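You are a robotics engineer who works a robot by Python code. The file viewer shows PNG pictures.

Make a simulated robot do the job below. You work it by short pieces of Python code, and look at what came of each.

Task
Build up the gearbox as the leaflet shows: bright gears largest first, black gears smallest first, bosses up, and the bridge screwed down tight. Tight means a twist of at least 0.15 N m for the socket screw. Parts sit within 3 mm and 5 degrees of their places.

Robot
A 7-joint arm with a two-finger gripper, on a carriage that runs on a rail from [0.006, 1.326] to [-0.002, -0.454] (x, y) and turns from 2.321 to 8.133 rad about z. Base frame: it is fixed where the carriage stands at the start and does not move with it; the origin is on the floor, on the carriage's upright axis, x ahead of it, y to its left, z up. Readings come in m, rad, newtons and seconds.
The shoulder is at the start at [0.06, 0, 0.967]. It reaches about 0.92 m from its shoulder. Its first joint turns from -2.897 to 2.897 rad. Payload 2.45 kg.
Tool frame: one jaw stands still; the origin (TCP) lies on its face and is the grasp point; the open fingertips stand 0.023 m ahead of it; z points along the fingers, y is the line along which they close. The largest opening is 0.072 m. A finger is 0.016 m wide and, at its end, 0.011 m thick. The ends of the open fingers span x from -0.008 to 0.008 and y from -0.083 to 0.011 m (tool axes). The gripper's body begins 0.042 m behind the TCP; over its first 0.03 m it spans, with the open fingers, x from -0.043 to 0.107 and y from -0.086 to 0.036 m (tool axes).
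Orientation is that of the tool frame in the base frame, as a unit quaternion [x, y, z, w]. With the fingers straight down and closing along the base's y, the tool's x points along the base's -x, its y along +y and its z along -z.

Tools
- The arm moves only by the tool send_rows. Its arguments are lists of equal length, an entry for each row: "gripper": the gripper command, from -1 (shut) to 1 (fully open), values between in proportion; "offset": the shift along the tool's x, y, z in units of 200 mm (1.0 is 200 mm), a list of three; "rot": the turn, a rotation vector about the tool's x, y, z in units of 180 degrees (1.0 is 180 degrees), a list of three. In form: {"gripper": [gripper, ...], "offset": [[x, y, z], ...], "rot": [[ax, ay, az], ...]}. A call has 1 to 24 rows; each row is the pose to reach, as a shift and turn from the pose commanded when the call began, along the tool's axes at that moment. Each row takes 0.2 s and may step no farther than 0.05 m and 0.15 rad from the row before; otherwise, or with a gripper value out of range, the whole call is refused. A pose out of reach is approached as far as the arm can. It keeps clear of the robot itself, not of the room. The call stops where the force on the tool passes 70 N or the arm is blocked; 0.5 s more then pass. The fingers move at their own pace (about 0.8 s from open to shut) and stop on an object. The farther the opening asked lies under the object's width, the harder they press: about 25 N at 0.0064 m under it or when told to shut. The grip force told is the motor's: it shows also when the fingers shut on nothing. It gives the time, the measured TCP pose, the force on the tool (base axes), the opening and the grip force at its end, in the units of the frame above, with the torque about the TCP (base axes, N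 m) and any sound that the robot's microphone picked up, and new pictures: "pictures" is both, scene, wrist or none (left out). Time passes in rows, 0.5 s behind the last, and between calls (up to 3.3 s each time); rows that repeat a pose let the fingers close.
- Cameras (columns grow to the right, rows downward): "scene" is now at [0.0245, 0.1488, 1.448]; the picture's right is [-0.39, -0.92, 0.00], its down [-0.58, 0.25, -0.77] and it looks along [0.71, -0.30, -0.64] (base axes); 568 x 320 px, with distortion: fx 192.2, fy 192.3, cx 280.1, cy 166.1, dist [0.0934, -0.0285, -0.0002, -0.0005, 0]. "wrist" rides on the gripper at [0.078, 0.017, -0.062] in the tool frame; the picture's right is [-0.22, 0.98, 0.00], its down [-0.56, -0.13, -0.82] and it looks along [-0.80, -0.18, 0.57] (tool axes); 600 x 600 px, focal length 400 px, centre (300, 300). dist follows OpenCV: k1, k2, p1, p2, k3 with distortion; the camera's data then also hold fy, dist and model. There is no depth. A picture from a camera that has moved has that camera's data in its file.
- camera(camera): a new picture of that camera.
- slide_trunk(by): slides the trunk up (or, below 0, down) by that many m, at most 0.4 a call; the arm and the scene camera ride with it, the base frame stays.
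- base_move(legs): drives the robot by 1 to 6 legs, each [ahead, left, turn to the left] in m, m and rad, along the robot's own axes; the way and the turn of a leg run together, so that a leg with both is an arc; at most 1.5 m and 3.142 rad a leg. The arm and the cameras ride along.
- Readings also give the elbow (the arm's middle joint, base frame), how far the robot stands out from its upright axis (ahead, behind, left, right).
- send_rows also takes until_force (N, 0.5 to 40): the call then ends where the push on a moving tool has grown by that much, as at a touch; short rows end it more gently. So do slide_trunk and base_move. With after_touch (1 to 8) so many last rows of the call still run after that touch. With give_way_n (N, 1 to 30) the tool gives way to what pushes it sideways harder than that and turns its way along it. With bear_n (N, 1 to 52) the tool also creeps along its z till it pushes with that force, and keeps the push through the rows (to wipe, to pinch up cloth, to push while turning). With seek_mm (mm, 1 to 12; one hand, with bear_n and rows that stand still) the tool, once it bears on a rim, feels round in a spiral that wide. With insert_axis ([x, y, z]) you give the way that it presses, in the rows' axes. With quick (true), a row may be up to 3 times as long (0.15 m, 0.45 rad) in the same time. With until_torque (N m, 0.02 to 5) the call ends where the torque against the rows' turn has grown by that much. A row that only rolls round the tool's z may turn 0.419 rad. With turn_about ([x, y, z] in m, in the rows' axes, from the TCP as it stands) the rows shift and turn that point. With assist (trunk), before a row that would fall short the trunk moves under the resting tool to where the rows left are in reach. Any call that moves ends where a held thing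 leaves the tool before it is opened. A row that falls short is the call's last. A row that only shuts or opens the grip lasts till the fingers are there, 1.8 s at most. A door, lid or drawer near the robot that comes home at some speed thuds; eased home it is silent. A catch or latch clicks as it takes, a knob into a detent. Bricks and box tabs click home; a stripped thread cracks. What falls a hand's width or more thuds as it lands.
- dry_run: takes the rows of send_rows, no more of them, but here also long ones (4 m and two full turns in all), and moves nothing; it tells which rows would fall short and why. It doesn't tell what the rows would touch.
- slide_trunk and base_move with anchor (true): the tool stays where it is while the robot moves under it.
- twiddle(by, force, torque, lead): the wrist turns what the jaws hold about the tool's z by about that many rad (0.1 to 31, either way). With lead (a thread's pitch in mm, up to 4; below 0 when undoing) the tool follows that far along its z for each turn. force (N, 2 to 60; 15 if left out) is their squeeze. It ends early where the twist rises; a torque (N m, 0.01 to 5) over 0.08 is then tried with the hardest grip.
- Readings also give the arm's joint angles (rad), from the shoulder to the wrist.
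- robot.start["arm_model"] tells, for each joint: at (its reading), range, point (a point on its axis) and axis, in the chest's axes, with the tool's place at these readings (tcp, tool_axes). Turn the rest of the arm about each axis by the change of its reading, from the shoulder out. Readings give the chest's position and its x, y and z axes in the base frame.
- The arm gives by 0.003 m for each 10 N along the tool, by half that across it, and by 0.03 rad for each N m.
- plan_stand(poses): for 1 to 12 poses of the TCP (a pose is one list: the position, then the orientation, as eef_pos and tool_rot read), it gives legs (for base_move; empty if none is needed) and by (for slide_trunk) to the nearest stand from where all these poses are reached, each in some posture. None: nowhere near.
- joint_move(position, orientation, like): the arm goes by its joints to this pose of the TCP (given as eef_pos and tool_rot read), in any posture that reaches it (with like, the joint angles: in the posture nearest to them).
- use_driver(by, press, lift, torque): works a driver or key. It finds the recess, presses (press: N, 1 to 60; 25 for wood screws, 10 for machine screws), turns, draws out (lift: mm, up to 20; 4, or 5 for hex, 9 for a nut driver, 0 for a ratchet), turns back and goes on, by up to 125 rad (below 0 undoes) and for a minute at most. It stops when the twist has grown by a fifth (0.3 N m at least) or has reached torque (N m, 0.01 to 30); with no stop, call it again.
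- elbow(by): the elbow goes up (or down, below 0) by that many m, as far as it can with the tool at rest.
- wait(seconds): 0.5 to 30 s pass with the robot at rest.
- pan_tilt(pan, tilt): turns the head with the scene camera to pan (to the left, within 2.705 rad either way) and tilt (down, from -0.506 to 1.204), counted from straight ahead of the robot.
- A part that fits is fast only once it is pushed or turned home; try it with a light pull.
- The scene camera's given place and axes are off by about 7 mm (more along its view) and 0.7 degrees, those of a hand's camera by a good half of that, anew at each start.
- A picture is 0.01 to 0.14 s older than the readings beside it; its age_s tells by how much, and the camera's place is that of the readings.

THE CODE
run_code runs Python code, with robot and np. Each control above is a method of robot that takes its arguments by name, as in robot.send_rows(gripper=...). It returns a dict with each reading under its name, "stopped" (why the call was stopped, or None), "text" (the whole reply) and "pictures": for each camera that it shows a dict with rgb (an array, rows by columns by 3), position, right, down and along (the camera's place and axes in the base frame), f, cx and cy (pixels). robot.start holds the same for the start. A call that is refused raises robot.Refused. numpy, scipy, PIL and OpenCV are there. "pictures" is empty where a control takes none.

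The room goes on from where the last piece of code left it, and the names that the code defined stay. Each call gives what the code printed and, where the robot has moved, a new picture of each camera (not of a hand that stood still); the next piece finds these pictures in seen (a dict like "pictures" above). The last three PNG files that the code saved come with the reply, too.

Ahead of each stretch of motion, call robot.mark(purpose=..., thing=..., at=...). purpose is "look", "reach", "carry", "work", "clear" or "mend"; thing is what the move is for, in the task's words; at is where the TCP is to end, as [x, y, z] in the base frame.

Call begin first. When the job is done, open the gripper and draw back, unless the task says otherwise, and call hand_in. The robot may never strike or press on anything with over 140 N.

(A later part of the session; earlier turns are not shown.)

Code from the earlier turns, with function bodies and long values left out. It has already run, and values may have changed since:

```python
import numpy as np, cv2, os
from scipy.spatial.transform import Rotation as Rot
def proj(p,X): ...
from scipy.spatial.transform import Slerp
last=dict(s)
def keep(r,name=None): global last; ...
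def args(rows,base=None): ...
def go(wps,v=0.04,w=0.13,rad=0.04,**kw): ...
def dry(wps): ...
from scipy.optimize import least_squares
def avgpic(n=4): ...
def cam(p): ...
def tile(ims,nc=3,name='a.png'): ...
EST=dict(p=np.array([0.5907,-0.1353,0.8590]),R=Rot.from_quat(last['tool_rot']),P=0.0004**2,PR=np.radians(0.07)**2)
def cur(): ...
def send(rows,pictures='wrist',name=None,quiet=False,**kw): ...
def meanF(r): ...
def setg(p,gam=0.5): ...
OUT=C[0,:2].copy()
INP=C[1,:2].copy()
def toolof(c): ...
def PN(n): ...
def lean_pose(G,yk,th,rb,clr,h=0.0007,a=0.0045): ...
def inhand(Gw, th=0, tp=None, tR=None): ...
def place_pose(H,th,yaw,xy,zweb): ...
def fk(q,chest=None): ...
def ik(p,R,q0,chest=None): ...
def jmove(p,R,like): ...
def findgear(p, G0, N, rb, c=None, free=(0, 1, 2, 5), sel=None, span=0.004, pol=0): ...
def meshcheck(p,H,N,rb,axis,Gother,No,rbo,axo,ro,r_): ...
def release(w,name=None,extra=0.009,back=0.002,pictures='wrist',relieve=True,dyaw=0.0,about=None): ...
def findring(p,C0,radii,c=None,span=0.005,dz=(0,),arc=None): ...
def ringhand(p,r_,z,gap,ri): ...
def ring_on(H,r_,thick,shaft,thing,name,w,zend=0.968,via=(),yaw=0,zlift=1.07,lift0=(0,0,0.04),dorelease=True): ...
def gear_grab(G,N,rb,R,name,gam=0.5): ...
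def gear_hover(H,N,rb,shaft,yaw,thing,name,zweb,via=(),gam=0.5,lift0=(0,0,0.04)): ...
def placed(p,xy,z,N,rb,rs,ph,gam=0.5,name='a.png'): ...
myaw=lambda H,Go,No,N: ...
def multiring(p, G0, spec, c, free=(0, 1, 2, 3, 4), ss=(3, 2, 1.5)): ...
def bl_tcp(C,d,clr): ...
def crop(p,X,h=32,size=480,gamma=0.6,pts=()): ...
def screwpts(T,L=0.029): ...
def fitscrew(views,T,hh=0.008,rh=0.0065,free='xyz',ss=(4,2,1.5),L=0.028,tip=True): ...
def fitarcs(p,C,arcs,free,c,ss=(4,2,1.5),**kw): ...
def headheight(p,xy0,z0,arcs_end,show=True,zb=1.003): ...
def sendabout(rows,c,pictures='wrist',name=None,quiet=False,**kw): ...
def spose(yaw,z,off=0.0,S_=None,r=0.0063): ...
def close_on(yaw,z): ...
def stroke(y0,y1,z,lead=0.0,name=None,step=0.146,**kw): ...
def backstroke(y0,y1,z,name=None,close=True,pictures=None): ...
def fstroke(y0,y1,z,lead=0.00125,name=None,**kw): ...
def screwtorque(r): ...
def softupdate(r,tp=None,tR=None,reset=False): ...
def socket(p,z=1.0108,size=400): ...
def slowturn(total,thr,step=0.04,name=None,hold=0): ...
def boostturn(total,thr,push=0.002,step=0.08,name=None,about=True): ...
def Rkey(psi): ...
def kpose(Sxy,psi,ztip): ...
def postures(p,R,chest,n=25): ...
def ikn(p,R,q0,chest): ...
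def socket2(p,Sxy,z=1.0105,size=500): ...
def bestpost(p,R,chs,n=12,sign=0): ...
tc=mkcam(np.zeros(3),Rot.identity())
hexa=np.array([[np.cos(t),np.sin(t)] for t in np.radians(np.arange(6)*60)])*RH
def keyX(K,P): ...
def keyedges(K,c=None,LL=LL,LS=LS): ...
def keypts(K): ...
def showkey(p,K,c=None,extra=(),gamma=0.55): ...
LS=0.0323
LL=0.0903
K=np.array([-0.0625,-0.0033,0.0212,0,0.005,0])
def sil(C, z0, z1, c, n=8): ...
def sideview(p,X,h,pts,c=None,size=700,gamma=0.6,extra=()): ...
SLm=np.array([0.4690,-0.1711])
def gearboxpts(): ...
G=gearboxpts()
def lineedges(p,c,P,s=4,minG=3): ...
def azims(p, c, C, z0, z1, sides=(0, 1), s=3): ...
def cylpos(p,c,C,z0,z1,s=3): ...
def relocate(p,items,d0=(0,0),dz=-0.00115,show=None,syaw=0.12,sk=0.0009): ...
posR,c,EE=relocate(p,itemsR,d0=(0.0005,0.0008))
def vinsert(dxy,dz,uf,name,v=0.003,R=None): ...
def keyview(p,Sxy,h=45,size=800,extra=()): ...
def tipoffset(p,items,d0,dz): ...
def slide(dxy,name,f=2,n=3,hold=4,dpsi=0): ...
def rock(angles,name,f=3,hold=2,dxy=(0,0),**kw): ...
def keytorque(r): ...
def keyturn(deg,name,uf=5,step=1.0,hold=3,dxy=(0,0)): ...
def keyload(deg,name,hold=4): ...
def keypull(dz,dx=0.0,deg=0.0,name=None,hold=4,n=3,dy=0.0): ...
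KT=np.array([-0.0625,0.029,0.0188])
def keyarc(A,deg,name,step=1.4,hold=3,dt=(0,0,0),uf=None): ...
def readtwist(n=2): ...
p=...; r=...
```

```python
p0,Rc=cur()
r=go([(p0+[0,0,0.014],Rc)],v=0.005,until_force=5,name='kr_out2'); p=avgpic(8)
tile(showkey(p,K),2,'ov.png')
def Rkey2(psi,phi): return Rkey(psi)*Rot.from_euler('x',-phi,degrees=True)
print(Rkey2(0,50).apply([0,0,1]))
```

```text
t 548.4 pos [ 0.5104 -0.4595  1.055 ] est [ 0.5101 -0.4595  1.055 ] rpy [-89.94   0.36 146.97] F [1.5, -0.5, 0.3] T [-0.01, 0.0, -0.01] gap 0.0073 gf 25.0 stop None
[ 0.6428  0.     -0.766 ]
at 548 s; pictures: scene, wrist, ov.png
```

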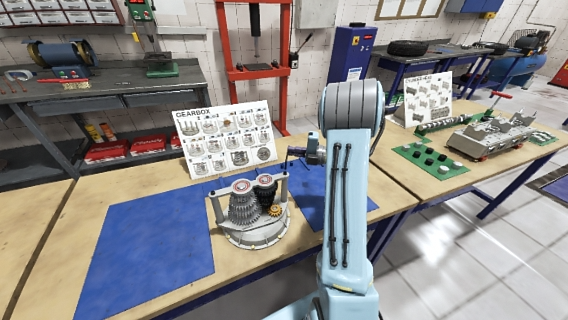

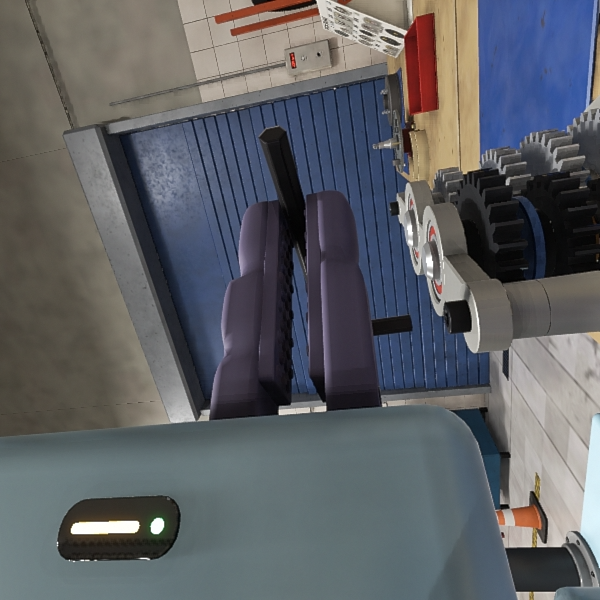

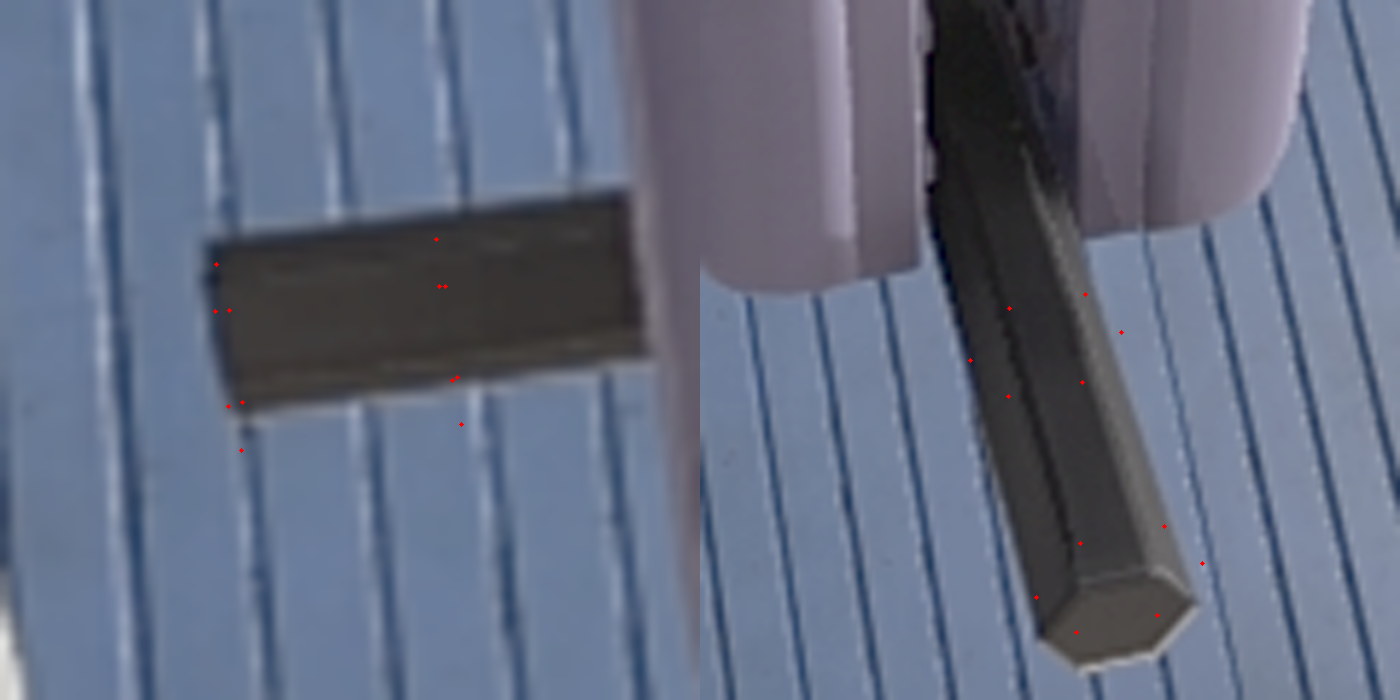

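```python
def keyobs(p,K):
    setg(p,0.6); out=[]; EE=[]
    for P0,P1,leg in keyedges(K):
        P=keyX(K,np.linspace(P0,P1,10)); e=lineedges(p,tc,P,s=5 if leg=='S' else 4,minG=2); out.append((P0,P1,leg,e)); EE.append(e)
    # tip end face, seen edge-on
    P=keyX(K,np.linspace([0,LS,-0.002],[0,LS,0.002],5)+[0.001,0,0]); e=lineedges(p,tc,P,s=4,minG=2); out.append((np.array([0.001,LS,-0.002]),np.array([0.001,LS,0.002]),'E',e)); EE.append(e)
    # free end: lower edge of its end face
    P=keyX(K,np.linspace([LL,-0.0012,0.003],[LL,0.0012,0.003],5)); e=lineedges(p,tc,P,s=6,minG=2); out.append((np.array([LL,-0.0012,0.003]),np.array([LL,0.0012,0.003]),'F',e)); EE.append(e)
    return out,EE
def fitkey(p,K0,tx=-0.0625,stx=0.0004):
    K_=K0.copy()
    for it in range(3):
        O,EE=keyobs(p,K_)
        def f(x):
            rs=[]
            for P0,P1,leg,e in O:
                if not len(e): continue
                sc_=np.array([1,x[6],x[6]]) if leg=='L' else np.array([x[7],1,x[7]]) if leg=='S' else np.ones(3)
                a_,b_=proj(tc,keyX(x[:6],np.array([P0,P1])*sc_)); n=np.array([b_[1]-a_[1],a_[0]-b_[0]]); n/=np.linalg.norm(n); rs.append((e-a_)@n)
            return np.r_[np.concatenate(rs),(x[0]-tx)/stx]
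        so=least_squares(f,np.r_[K_,1,1],loss='cauchy',f_scale=0.4,x_scale='jac'); K_=so.x[:6]
    print('K',(K_[:3]*1000).round(2),np.degrees(K_[3:]).round(2),'scales',so.x[6:].round(2),'tip',(keyX(K_,[0,LS,0])*1000).round(2),'grip',(keyX(K_,[0.0625,0,0])*1000).round(2),'med',np.median(abs(so.fun)).round(2))
    return K_,EE
K0=K.copy()
Ka,Ea=fitkey(PN('kr_h'),K0); Kg,Eg=fitkey(PN('key_g'),K0)
Kb,Eb=fitkey(PN('kr_out2'),np.array([-0.0625,-0.003,0.0188,0.04,-0.04,0]))
tile(showkey(PN('kr_out2'),Kb,extra=Eb)+showkey(PN('kr_h'),Ka,extra=Ea),2,'ov.png')
```

```text
K [-62.48  -3.19  21.33] [-0.44 -0.42 -0.19] scales [1.09 0.92] tip [-62.37  29.11  21.09] grip [ 0.02 -3.39 21.79] med 0.3
K [-62.5   -3.16  21.47] [-0.73 -0.56 -0.14] scales [1.01 0.98] tip [-62.42  29.14  21.06] grip [ 0.   -3.31 22.09] med 0.14
K [-62.49  -2.95  19.5 ] [ 0.52 -2.58 -0.24] scales [0.98 0.94] tip [-62.36  29.35  19.8 ] grip [-0.06 -3.23 22.31] med 0.19
at 548 s; pictures: ov.png
```

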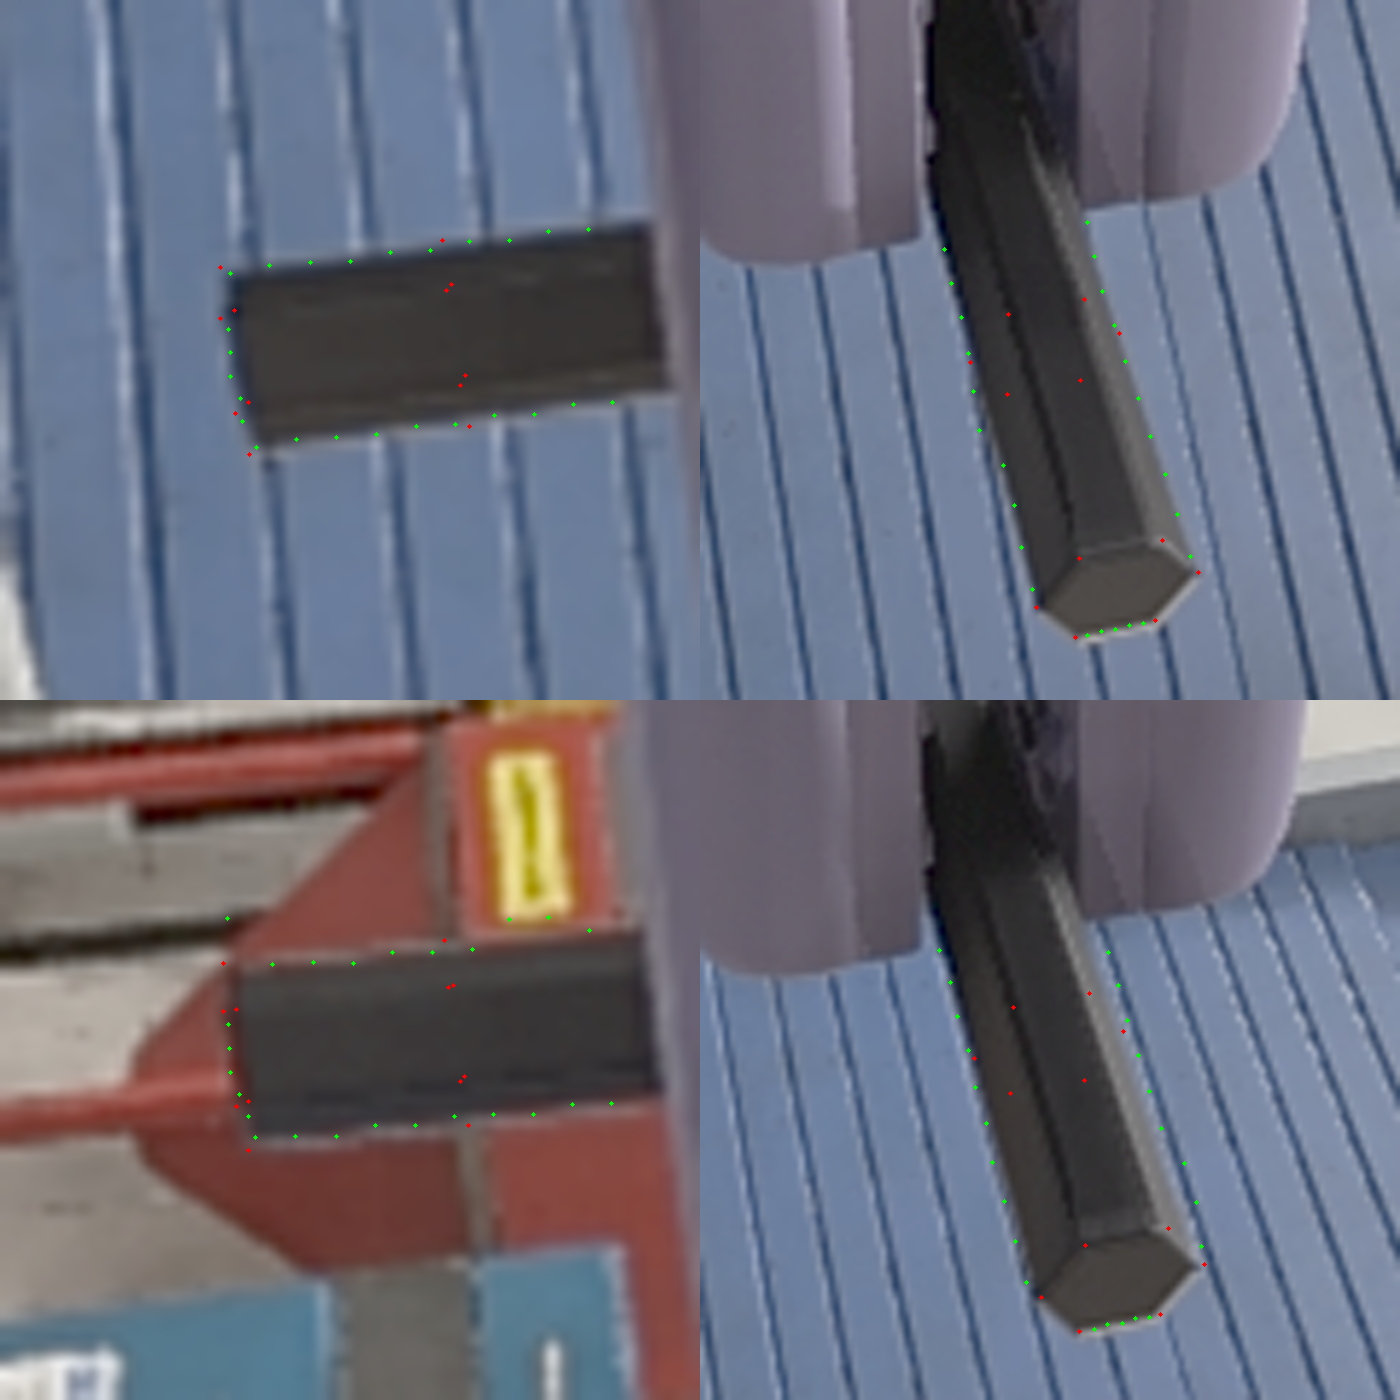

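```python
K=Kb.copy(); K[0]-=0.0005; K[2]+=0.0003; KT=keyX(K,[0,LS,0]); print(KT)
p0,Rc=cur(); PL,RLk=kpose(SLm,-77.6,1.028); print(PL)
N=26; us=np.cumsum([0.4,0.8]+[1]*(N-5)+[0.8,0.5,0.25]); us/=us[-1]; rows=[]
for u_ in us:
    s_=np.sin(np.pi*u_); P=p0+(PL-p0)*(0.5-0.5*np.cos(np.pi*u_))+[0.06*s_**2,0,0.05*s_**0.8]
    rows.append((P,Rkey2(57+(-77.6-57)*u_,48*s_),-1))
pp=[(p0,Rc)]+[(a_,b_) for a_,b_,_ in rows]
print(max((pp[i][1].inv()*pp[i+1][1]).magnitude() for i in range(N)),max(np.linalg.norm(pp[i+1][0]-pp[i][0]) for i in range(N)))
dry([(a_,b_) for a_,b_,_ in rows[1::2]]+[kpose(SLm,ps_,1.006) for ps_ in(-77,-90,-100,-112)])
q=np.array(last['joint angles']); chs=np.array(last['chest position'])
for a_,b_,_ in rows[1::2]:
    q,e=ik(a_,b_,q,chs); P=fk(q,chs)[2]; print(a_.round(3),'tip',(a_+b_.apply(KT)).round(3),q.round(2),round(e,4),'elbow',P[3].round(2),'wrist',P[5].round(2))
```

```text
[-0.0629  0.0294  0.0201]
[ 0.4033 -0.165   1.0574]
0.14638050089929341 0.02178524949082774
would fall short: row 8, 9, 10, 11, 12, 13, 14, 15, 16, 17 (row 8: joint 3, 7 at its end (1 is at the shoulder); short by 0.037 m and 0.175 rad; another posture of the arm reaches the last pose; with assist the robot looks for a place from which the rows are in reach)
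[ 0.511 -0.458  1.066] tip [ 0.473 -0.405  1.035] [ 0.22  0.46 -0.55  2.08  0.93  2.05  1.53] 0.0 elbow [ 0.26 -0.41  1.32] wrist [ 0.4  -0.6   1.09]
[ 0.515 -0.447  1.08 ] tip [ 0.483 -0.392  1.045] [-0.02  0.32 -0.72  2.14  1.15  1.59  1.91] 0.0 elbow [ 0.21 -0.36  1.35] wrist [ 0.38 -0.55  1.14]
[ 0.522 -0.426  1.09 ] tip [ 0.495 -0.369  1.055] [-0.23  0.18 -0.77  2.16  1.27  1.06  2.34] 0.0 elbow [ 0.16 -0.34  1.36] wrist [ 0.38 -0.5   1.18]
[ 0.527 -0.398  1.098] tip [ 0.507 -0.338  1.063] [-0.41  0.08 -0.73  2.14  1.18  0.59  2.89] 0.0 elbow [ 0.12 -0.34  1.37] wrist [ 0.39 -0.44  1.21]
[ 0.528 -0.363  1.103] tip [ 0.516 -0.301  1.068] [-1.15  0.69 -1.82  2.11  1.17  1.19  3.  ] 0.0001 elbow [ 0.2  -0.13  1.29] wrist [ 0.4  -0.37  1.23]
[ 0.521 -0.325  1.106] tip [ 0.52  -0.262  1.071] [-0.98  1.31 -2.22  2.1   1.    1.99  3.  ] 0.0001 elbow [ 0.3  -0.04  1.1 ] wrist [ 0.4  -0.31  1.24]
[ 0.506 -0.287  1.106] tip [ 0.517 -0.224  1.071] [-0.87  1.59 -2.53  2.1   0.73  2.47  3.  ] 0.0 elbow [ 0.34 -0.04  0.99] wrist [ 0.39 -0.25  1.24]
[ 0.483 -0.25   1.103] tip [ 0.509 -0.192  1.068] [-0.91  1.63 -2.57  2.16  0.6   2.55  3.  ] 0.0554 elbow [ 0.33 -0.03  0.98] wrist [ 0.37 -0.23  1.23]
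[ 0.457 -0.217  1.097] tip [ 0.497 -0.168  1.062] [-0.94  1.68 -2.57  2.26  0.56  2.55  3.  ] 0.127 elbow [ 0.32 -0.02  0.96] wrist [ 0.35 -0.23  1.21]
[ 0.432 -0.191  1.089] tip [ 0.484 -0.156  1.054] [-0.96  1.74 -2.57  2.46  0.76  2.35  3.  ] 0.2015 elbow [ 0.31 -0.02  0.93] wrist [ 0.3  -0.25  1.16]
[ 0.413 -0.173  1.078] tip [ 0.474 -0.155  1.044] [-1.01  1.72 -2.57  2.57  1.07  1.95  3.  ] 0.2667 elbow [ 0.29 -0.01  0.94] wrist [ 0.27 -0.26  1.15]
[ 0.404 -0.166  1.065] tip [ 0.469 -0.165  1.034] [-1.17  1.7  -2.57  2.57  1.5   1.29  3.  ] 0.31 elbow [0.24 0.03 0.95] wrist [ 0.25 -0.23  1.16]
[ 0.403 -0.165  1.057] tip [ 0.469 -0.171  1.028] [-1.79  1.35 -1.87  2.3   2.86 -0.59  3.  ] 0.1654 elbow [0.01 0.05 1.07] wrist [ 0.3  -0.09  1.1 ]
at 548 s; pictures: scene, wrist
```

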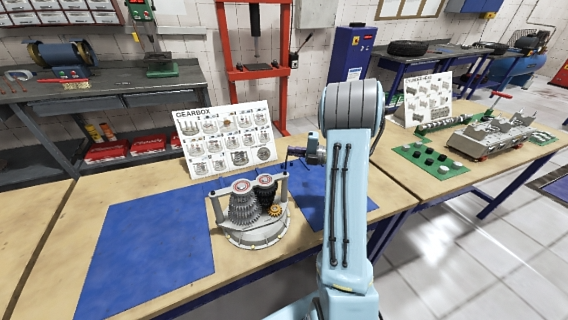

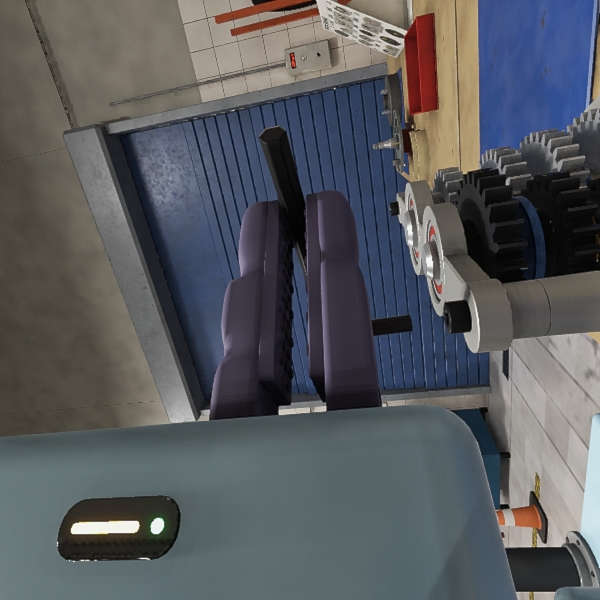

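```python
q0=np.array(last['joint angles']); chs=np.array(last['chest position'])
qL,e=ik(PL+[0,0,0.03],RLk,[-1.1,0.58,-0.35,2.0,-1.78,2.05,0.29],chs); print(qL.round(2),e)
for ps_ in(-77,-95,-112):
    q_,e=ik(*kpose(SLm,ps_,1.006),qL,chs); print(ps_,q_.round(2),round(e,4))
print('straight in joints')
for u_ in np.linspace(0,1,9):
    a_,b_,P=fk(q0+(qL-q0)*u_,chs); print(a_.round(3),'tip',(a_+b_.apply(KT)).round(3),'z',b_.apply([0,0,1]).round(2),'cam',(a_+b_.apply([0.107,0.015,-0.06])).round(2),'wrist',P[5].round(2))
print('with dip')
def jpath(u_):
    return q0+(qL-q0)*u_+np.sin(np.pi*u_)*np.array([0,-0.33,0,-0.25,0,-0.75,0])
for u_ in np.linspace(0,1,9):
    a_,b_,P=fk(jpath(u_),chs); print(a_.round(3),'tip',(a_+b_.apply(KT)).round(3),'z',b_.apply([0,0,1]).round(2),'cam',(a_+b_.apply([0.107,0.015,-0.06])).round(2),'wrist',P[5].round(2))
```

```text
[-1.2   0.54 -0.46  1.94 -1.79  2.24  0.05] 1.0223384615552166e-05
-77 [-1.13  0.62 -0.37  1.98 -1.71  2.16  0.23] 0.0
-95 [-1.14  0.74 -0.5   1.76 -1.66  2.43 -0.07] 0.0
-112 [-1.19  0.92 -0.78  1.56 -1.67  2.73 -0.51] 0.0001
straight in joints
[ 0.511 -0.461  1.056] tip [ 0.469 -0.41   1.027] z [0.55 0.84 0.  ] cam [ 0.57 -0.57  1.04] wrist [ 0.41 -0.61  1.06]
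[ 0.481 -0.365  1.029] tip [ 0.423 -0.344  0.991] z [ 0.12  0.98 -0.17] cam [ 0.58 -0.44  1.03] wrist [ 0.46 -0.54  1.06]
[ 0.432 -0.303  1.007] tip [ 0.374 -0.316  0.966] z [-0.33  0.89 -0.31] cam [ 0.55 -0.32  1.02] wrist [ 0.49 -0.46  1.06]
[ 0.384 -0.274  0.994] tip [ 0.343 -0.317  0.953] z [-0.7   0.59 -0.41] cam [ 0.5  -0.23  1.01] wrist [ 0.51 -0.38  1.07]
[ 0.353 -0.267  0.991] tip [ 0.338 -0.328  0.953] z [-0.88  0.15 -0.44] cam [ 0.43 -0.17  1.01] wrist [ 0.51 -0.3   1.07]
[ 0.345 -0.269  0.999] tip [ 0.361 -0.33   0.966] z [-0.85 -0.32 -0.42] cam [ 0.36 -0.15  1.01] wrist [ 0.5  -0.21  1.08]
[ 0.359 -0.26   1.019] tip [ 0.402 -0.309  0.989] z [-0.61 -0.72 -0.33] cam [ 0.32 -0.14  1.02] wrist [ 0.47 -0.13  1.08]
[ 0.384 -0.227  1.05 ] tip [ 0.443 -0.256  1.02 ] z [-0.22 -0.96 -0.19] cam [ 0.29 -0.14  1.04] wrist [ 0.42 -0.05  1.08]
[ 0.403 -0.165  1.087] tip [ 0.469 -0.171  1.058] z [ 0.21 -0.98 -0.  ] cam [ 0.29 -0.13  1.07] wrist [0.36 0.01 1.09]
with dip
[ 0.511 -0.461  1.056] tip [ 0.469 -0.41   1.027] z [0.55 0.84 0.  ] cam [ 0.57 -0.57  1.04] wrist [ 0.41 -0.61  1.06]
[ 0.486 -0.386  1.057] tip [ 0.441 -0.385  1.   ] z [ 0.13  0.89 -0.44] cam [ 0.58 -0.44  1.11] wrist [ 0.46 -0.55  1.14]
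[ 0.471 -0.364  1.064] tip [ 0.456 -0.409  1.008] z [-0.1   0.58 -0.81] cam [ 0.55 -0.33  1.15] wrist [ 0.49 -0.47  1.21]
[ 0.474 -0.357  1.084] tip [ 0.499 -0.415  1.049] z [-0.11  0.19 -0.98] cam [ 0.5  -0.26  1.16] wrist [ 0.49 -0.39  1.26]
[ 0.482 -0.34   1.103] tip [ 0.535 -0.386  1.087] z [-0.05 -0.16 -0.99] cam [ 0.45 -0.23  1.15] wrist [ 0.49 -0.31  1.28]
[ 0.481 -0.309  1.108] tip [ 0.548 -0.334  1.097] z [-0.01 -0.45 -0.89] cam [ 0.41 -0.21  1.13] wrist [ 0.48 -0.23  1.27]
[ 0.468 -0.27   1.102] tip [ 0.537 -0.278  1.084] z [ 0.02 -0.72 -0.69] cam [ 0.37 -0.19  1.11] wrist [ 0.46 -0.14  1.23]
[ 0.442 -0.222  1.095] tip [ 0.508 -0.226  1.067] z [ 0.09 -0.92 -0.38] cam [ 0.33 -0.17  1.09] wrist [ 0.43 -0.05  1.16]
[ 0.403 -0.165  1.087] tip [ 0.469 -0.171  1.058] z [ 0.21 -0.98 -0.  ] cam [ 0.29 -0.13  1.07] wrist [0.36 0.01 1.09]
at 548 s; pictures: none, as the robot has not moved
```

```python
p0,Rc=cur(); PL,RLk=kpose(SLm,-77.6,1.028)
uu=np.linspace(0,1,201); Rs=[fk(jpath(u_),chs)[1] for u_ in uu]
d0=(Rc*Rs[0].inv()).as_rotvec(); d1=(RLk*Rs[-1].inv()).as_rotvec()
Rs=Rot.concatenate([Rot.from_rotvec(d0*(1-u_)+d1*u_)*R_ for u_,R_ in zip(uu,Rs)])
arc=np.r_[0,np.cumsum((Rs[:-1].inv()*Rs[1:]).magnitude())]; print('turn',np.degrees(arc[-1])); slr=Slerp(arc/arc[-1],Rs)
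N=int(np.ceil(arc[-1]/0.145+3)); us=np.cumsum([0.15,0.5,0.85]+[1]*(N-6)+[0.8,0.5,0.2]); us/=us[-1]; rows=[]
for k,u_ in enumerate(us):
    t_=(k+1)/N; s_=np.sin(np.pi*t_); P=p0+(PL-p0)*(0.5-0.5*np.cos(np.pi*t_))+[0.03*s_**2,0,0.05*max(s_,0)**0.7]
    rows.append((P,slr(min(u_,1)),-1))
pp=[(p0,Rc)]+[(a_,b_) for a_,b_,_ in rows]
print(N,max((pp[i][1].inv()*pp[i+1][1]).magnitude() for i in range(N)),max(np.linalg.norm(pp[i+1][0]-pp[i][0]) for i in range(N)))
box=np.array([[x,y,z] for x in(-0.05,0.107) for y in(-0.086,0.045) for z in(-0.042,-0.2)]+[[0,0.011,0.024],[0,-0.02,0.024],KT,keyX(K,[0,0,0]),keyX(K,[LL,0,0])])
sub=rows[::-1][::2][::-1]
dry([(a_,b_) for a_,b_,_ in sub]+[kpose(SLm,ps_,1.006) for ps_ in(-77,-92,-106)])
q=q0.copy()
for a_,b_,_ in sub:
    q,e=ik(a_,b_,q,chs); print(a_.round(3),'lowest %.3f'%(a_+b_.apply(box))[:,2].min(),q.round(2),round(e,4))
```

```text
turn 274.00602673645403
36 0.14491517775880347 0.013798802939473272
would fall short: row 12, 13, 14, 15, 16, 17, 18, 19, 20, 21 (row 12: joint 4 at its end (1 is at the shoulder); short by 0.013 m and 2.758 rad; another posture of the arm reaches the last pose; with assist the robot looks for a place from which the rows are in reach)
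[ 0.51  -0.457  1.07 ] lowest 1.024 [ 0.35  0.52 -0.39  1.99  0.71  2.24  1.35] 0.0
[ 0.51  -0.451  1.079] lowest 1.033 [ 0.35  0.5  -0.36  1.87  0.56  2.2   1.31] 0.0
[ 0.51  -0.44   1.086] lowest 1.033 [ 0.33  0.47 -0.33  1.77  0.41  2.15  1.25] 0.0
[ 0.51  -0.425  1.092] lowest 1.033 [ 0.29  0.44 -0.3   1.7   0.27  2.09  1.18] 0.0
[ 0.509 -0.407  1.097] lowest 1.037 [ 0.23  0.41 -0.27  1.65  0.16  2.    1.12] 0.0
[ 0.506 -0.386  1.101] lowest 1.044 [ 0.15  0.36 -0.24  1.63  0.05  1.9   1.07] 0.0
[ 0.501 -0.363  1.104] lowest 1.053 [ 0.07  0.32 -0.2   1.63 -0.06  1.79  1.03] 0.0
[ 0.495 -0.338  1.105] lowest 1.064 [-0.02  0.27 -0.16  1.65 -0.18  1.68  1.  ] 0.0
[ 0.487 -0.312  1.106] lowest 1.075 [-0.1   0.23 -0.12  1.68 -0.31  1.6   0.98] 0.0
[ 0.477 -0.287  1.106] lowest 1.081 [-0.2   0.2  -0.07  1.72 -0.47  1.55  0.95] 0.0
[ 0.465 -0.262  1.104] lowest 1.077 [-0.29  0.19 -0.02  1.75 -0.65  1.56  0.9 ] 0.0
[ 0.452 -0.239  1.102] lowest 1.074 [-0.38  0.2   0.03  1.77 -0.84  1.63  0.82] 0.0
[ 0.44  -0.218  1.098] lowest 1.072 [-0.47  0.23  0.06  1.78 -1.04  1.76  0.69] 0.0
[ 0.428 -0.199  1.094] lowest 1.067 [-0.58  0.29  0.06  1.79 -1.24  1.93  0.54] 0.0
[ 0.418 -0.185  1.088] lowest 1.054 [-0.7   0.36  0.03  1.81 -1.45  2.1   0.36] 0.0
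[ 0.41  -0.174  1.081] lowest 1.042 [-0.83  0.43 -0.05  1.86 -1.66  2.26  0.19] 0.0
[ 0.405 -0.167  1.072] lowest 1.029 [-0.96  0.51 -0.15  1.92 -1.84  2.35  0.09] 0.0
[ 0.403 -0.165  1.057] lowest 1.012 [-0.98  0.55 -0.17  1.96 -1.89  2.37  0.1 ] 0.0
at 548 s; pictures: scene, wrist
```

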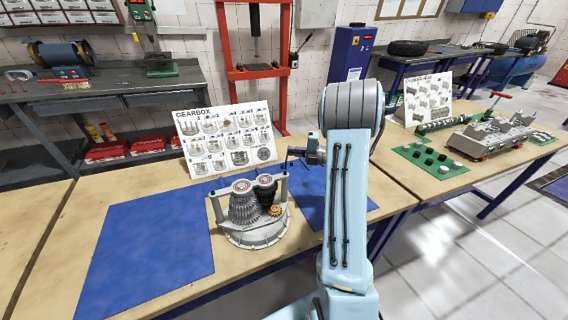

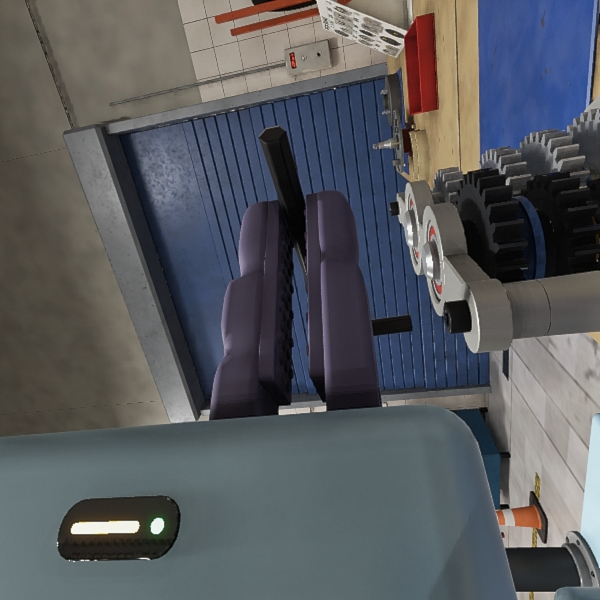

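```python
def dry2(wps):
    a_=args([(np.array(w[0],float),w[1],1.0) for w in wps]); prev=np.zeros(3); out=[]
    for v in a_['rot']:
        v=np.array(v); n=np.linalg.norm(v); alt=v*(n-2)/n if n>1e-6 else v
        v=v if np.linalg.norm(v-prev)<=np.linalg.norm(alt-prev) else alt; out.append(v.tolist()); prev=v
    a_['rot']=out; print(robot.dry_run(**a_)['text'])
dry2([(a_,b_) for a_,b_,_ in sub]+[kpose(SLm,ps_,1.006) for ps_ in(-77,-92,-106)])
```

```text
every row is in reach
at 548 s; pictures: scene, wrist
```

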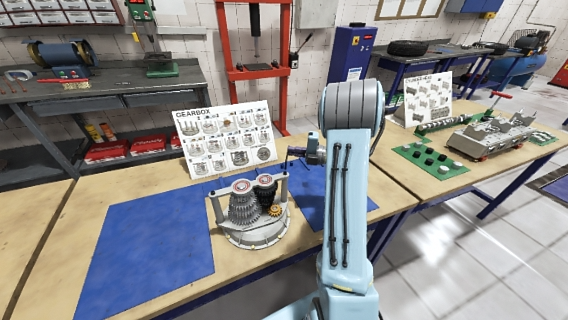

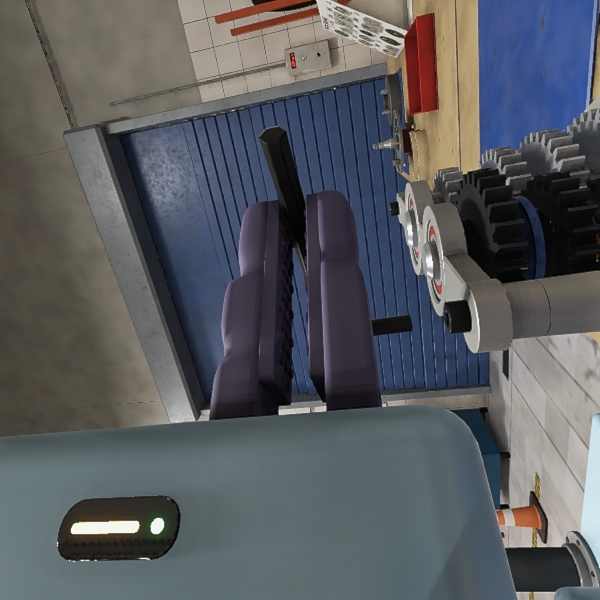

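```python
robot.mark(purpose='carry',thing='hex key',at=[float(PL[0]),float(PL[1]),1.036])
r=send(rows+[rows[-1]]*2,name='kl_h'); p=avgpic(8); print(r['joint angles'],r['elbow'],(Rot.from_quat(r['tool_rot'])*RLk.inv()).as_rotvec(degrees=True))
Kc,Ec=fitkey(p,Kb)
c=cam(p); tp,tR=toolof(c); kp=[tp+tR.apply(keyX(K,np.array([[hx[0],LS,hx[1]] for hx in hexa])))]; print('tip',tp+tR.apply(KT))
tile([sideview(p,np.r_[SLm,1.013],62,G+kp,size=640),sideview(p,np.r_[OUT[:2],1.003],80,G,size=640),sideview(p,np.r_[INP[:2]+[0,-0.03],1.003],72,G,size=640)],3,'ov.png')
```

```text
t 556.7 pos [ 0.4026 -0.1649  1.0588] est [ 0.4029 -0.1652  1.0583] rpy [-89.84  -0.02  12.5 ] F [-0.3, 0.0, -0.2] T [-0.01, 0.06, 0.02] gap 0.0073 gf 25.3 stop None
   | mean force: [-0.4, -0.2, -0.9]
[-0.944, 0.546, -0.119, 1.96, -1.93, 2.409, 0.087] [0.2021, -0.147, 1.2968] [0.1611 0.0175 0.1014]
K [-62.49  -3.24  19.42] [ 1.05 -2.94 -0.02] scales [0.98 0.94] tip [-62.5   29.05  20.01] grip [-0.07 -3.29 22.62] med 0.17
tip [ 0.4686 -0.1712  1.0289]
at 557 s; pictures: scene, wrist, ov.png
```

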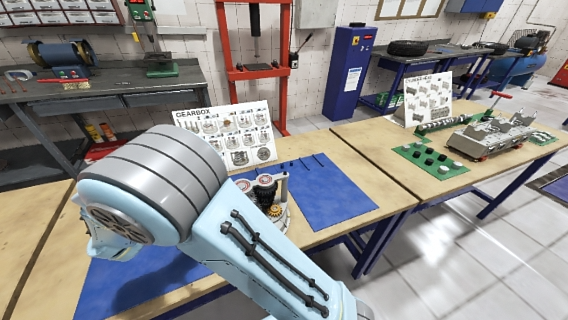

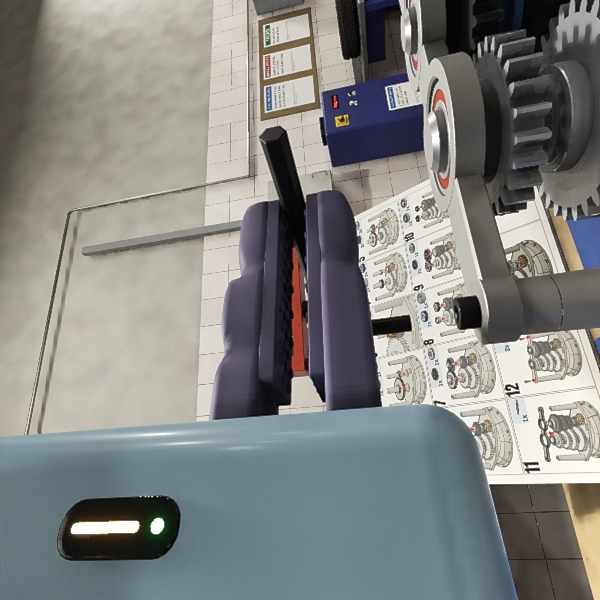

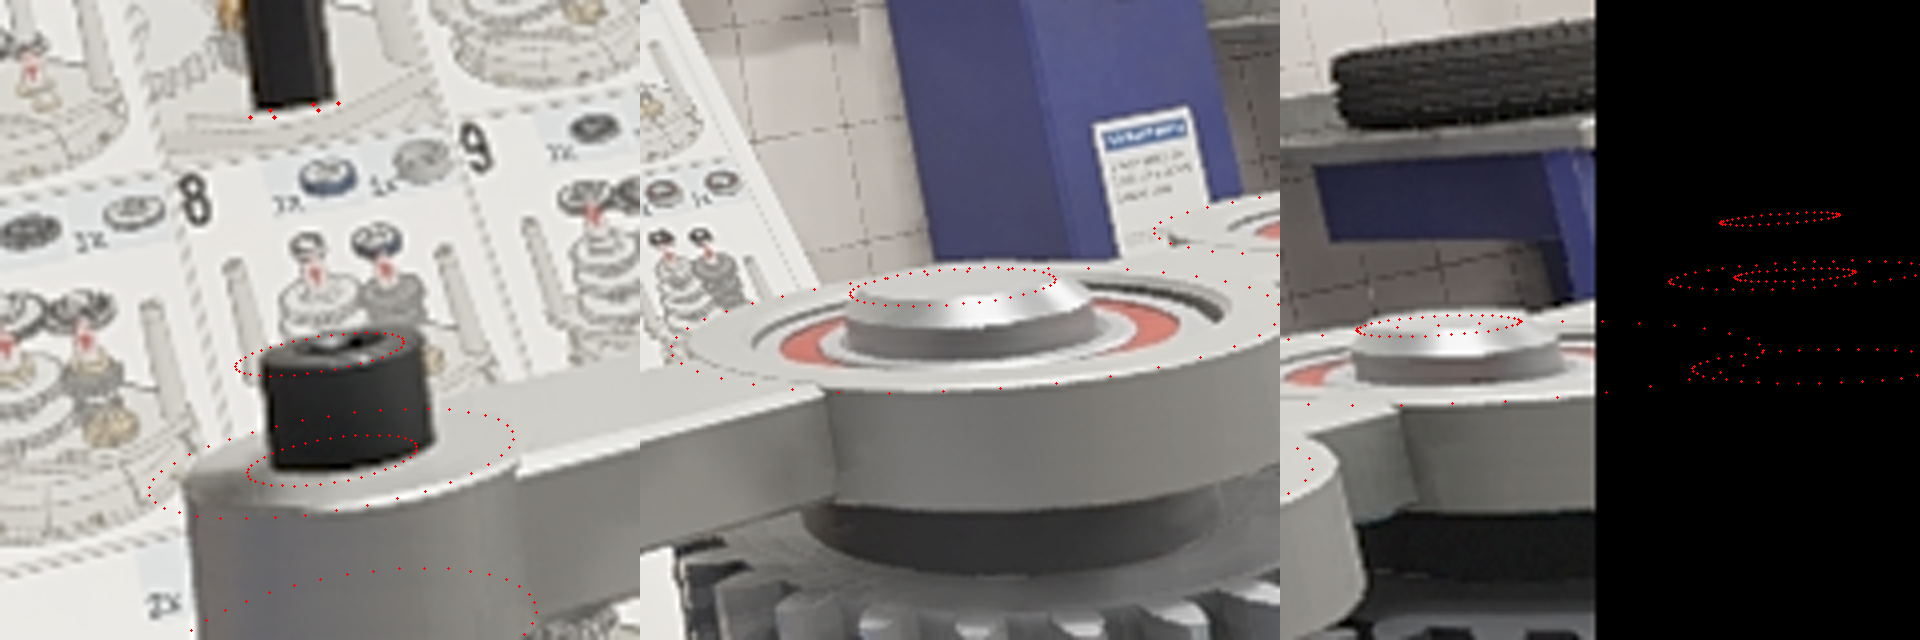

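```python
p=PN('kl_h')
itemsL=[('headL',[*SLm,0.0065],1.005,1.0095,0.0001),('postL',[*SLm,0.011],0.975,0.988,0.0003),('shaftO',[OUT[0]+0.0004,OUT[1],0.0145],1.0022,1.0036,0.0004)]
d,u,c,EE=tipoffset(p,itemsL,(-0.0006,-0.0015),-0.0006)
tile([sideview(p,np.r_[SLm,1.008],80,[],c=c,extra=EE,size=700),sideview(p,np.r_[OUT[:2],1.003],80,[],c=c,extra=EE,size=700),showkey(PN('kr_out2'),Kb)[1],showkey(p,Kb)[1]],2,'ov.png')
```

```text
headL left 0.03 mm r 6.40 (6.50) D 0.167
   postL left 0.01 mm r 10.89 (11.00) D 0.167
   shaftO left 0.14 mm r 13.98 (14.50) D 0.210
shift [-0.3  -1.35] yaw 0.07 sd [0.3291 0.6955] res [ 0.2  0.1 -0.2  0.5 -0.3 -1.5]
key left -0.01 r 3.31 | socket-tip: right 1.38 away 0.45 mm base [ 0.02 -1.45]
at 557 s; pictures: ov.png
```

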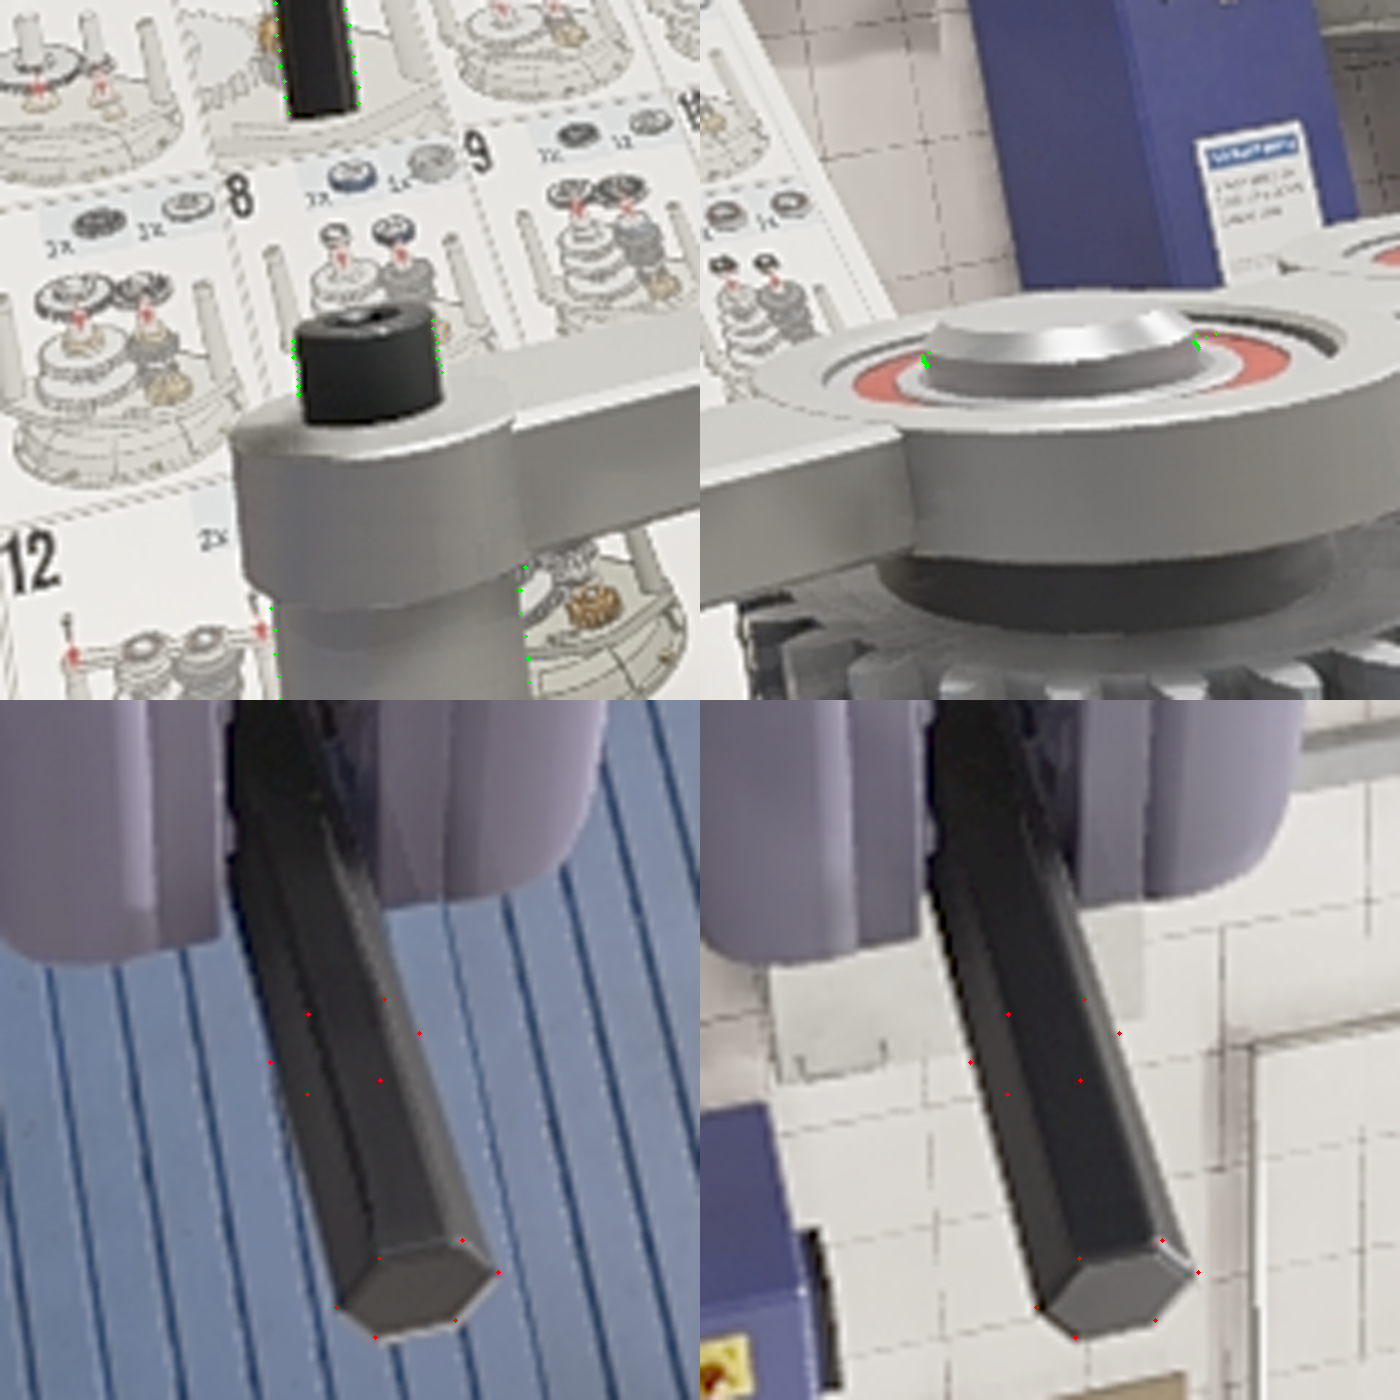

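```python
rt=np.array([u[1],-u[0]]); p0,Rc=cur(); tip0=p0+Rc.apply(KT); posL=tip0[:2]+0.0013*rt+0.0003*u
robot.mark(purpose='work',thing='hex key in the socket screw',at=[float(p0[0]),float(p0[1])-0.0013,1.036])
r=vinsert(posL-tip0[:2],tip0[2]-1.0062,2.5,'kl_in',R=RLk); p=avgpic(8)
print('tip',EST['true']+EST['R'].apply(KT),r['joint angles'])
d,u,c,EE=tipoffset(p,itemsL[:2],(-0.0003,-0.0010),-0.0004)
tile([keyview(p,posL,size=700,extra=EE)]+showkey(p,Kb)[1:],2,'ov.png')
```

```text
t 558.9 pos [ 0.4039 -0.1657  1.04  ] est [ 0.4036 -0.166   1.0395] rpy [-89.84  -0.02  12.5 ] F [0.8, -1.0, 0.1] T [0.01, 0.02, 0.01] gap 0.0073 gf 24.6 stop stopped in row 8: the force on the tool changed by as much as was asked; the commanded pose now lies on the row's line, as far along as the tool got
   | stopped in row 8: the force on the tool changed by as much as was asked; the commanded pose now lies on the row's line, as far along as the tool got
tip [ 0.4694 -0.1721  1.0101] [-0.918, 0.578, -0.087, 1.972, -1.902, 2.382, 0.154]
   headL left -0.02 mm r 6.31 (6.50) D 0.166
   postL left -0.03 mm r 10.91 (11.00) D 0.166
shift [-0.28 -0.88] yaw 0.05 sd [0.3346 0.9   ] res [ 0.1  0.   0.4 -0.3 -1. ]
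key left 0.10 r 3.27 | socket-tip: right 0.32 away -0.67 mm base [-0.73 -0.1 ]
at 559 s; pictures: scene, wrist, ov.png
```

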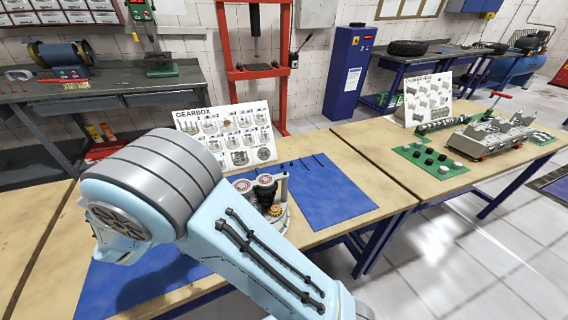

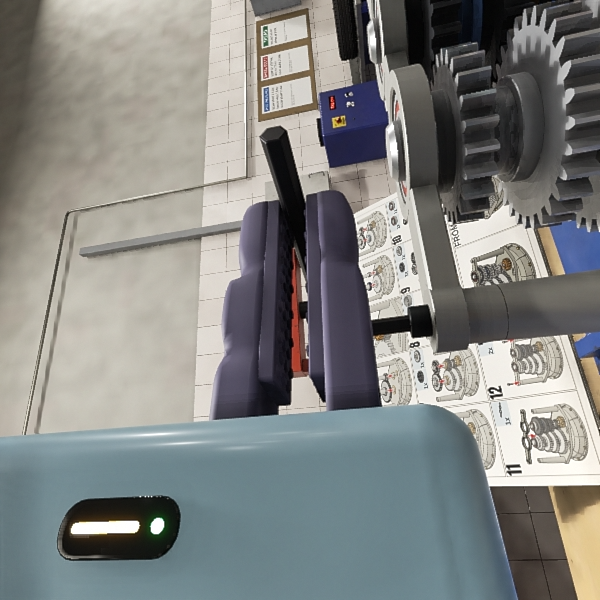

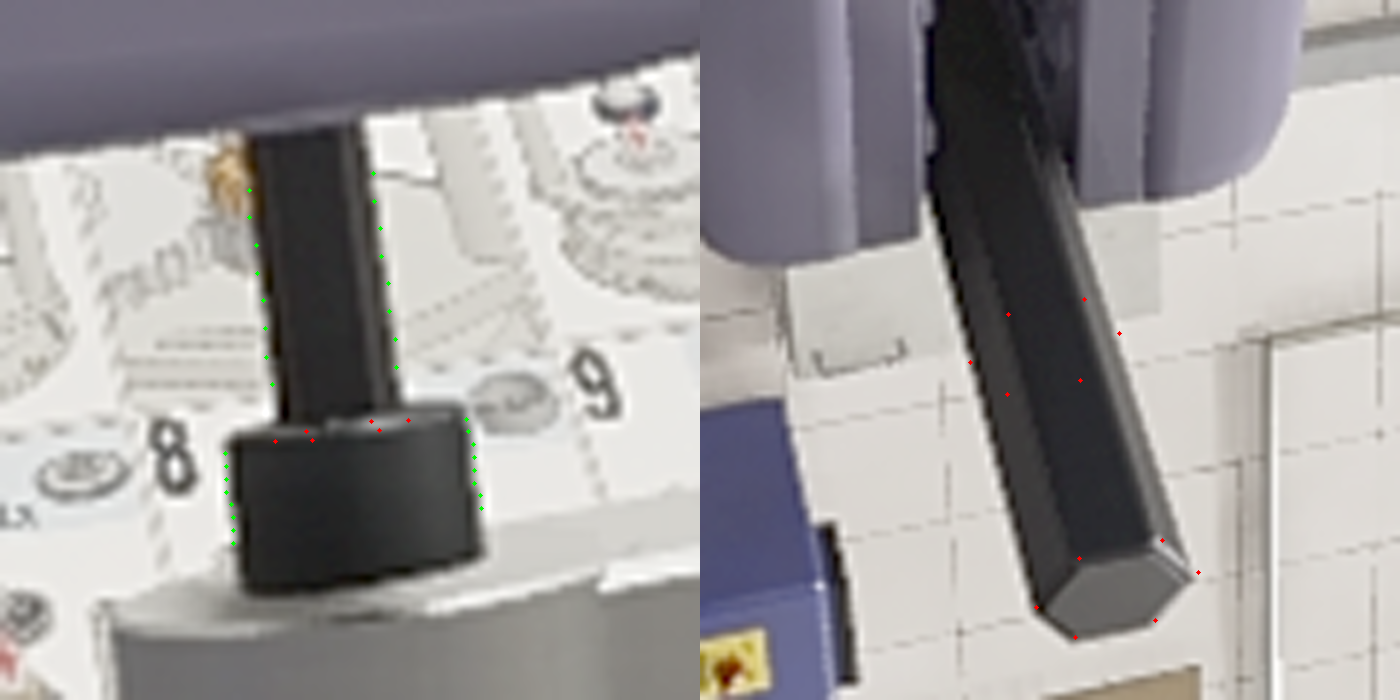

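```python
rt=np.array([u[1],-u[0]])
r=rock([0,1.2,2.4,3.6,4.8,4.8,3.2,1.6,0,-1.6,-3.2,-4.8],'kl_in2',dxy=0.0003*rt-0.0004*u); p=avgpic(8)
d,u,c,EE=tipoffset(p,itemsL[:2],(-0.0003,-0.0010),-0.0004)
tile([keyview(p,posL,size=700,extra=EE)]+showkey(p,Kb)[1:],2,'ov.png'); print(Rot.from_quat(r['tool_rot']).inv().apply(meanF(r)).round(2))
```

```text
t 561.9 pos [ 0.4039 -0.1611  1.0381] est [ 0.4035 -0.1606  1.037 ] rpy [-90.02  -0.32   7.29] F [0.1, -4.3, 2.7] T [-0.04, -0.13, -0.03] gap 0.0073 gf 25.4 stop None
   | mean force: [-0.36, -3.8, 1.67]
tip [ 0.4687 -0.1734  1.0082] psi -82.7 twist 0.222
   headL left 0.20 mm r 6.38 (6.50) D 0.166
   postL left 0.21 mm r 10.95 (11.00) D 0.166
shift [-0.27 -0.66] yaw 0.04 sd [0.3348 0.9   ] res [ 0.1  0.   0.3 -0.3 -0.7]
key left nan r nan | socket-tip: right nan away nan mm base [nan nan]
[ 0.83 -1.94  3.72]
at 562 s; pictures: scene, wrist, ov.png
```

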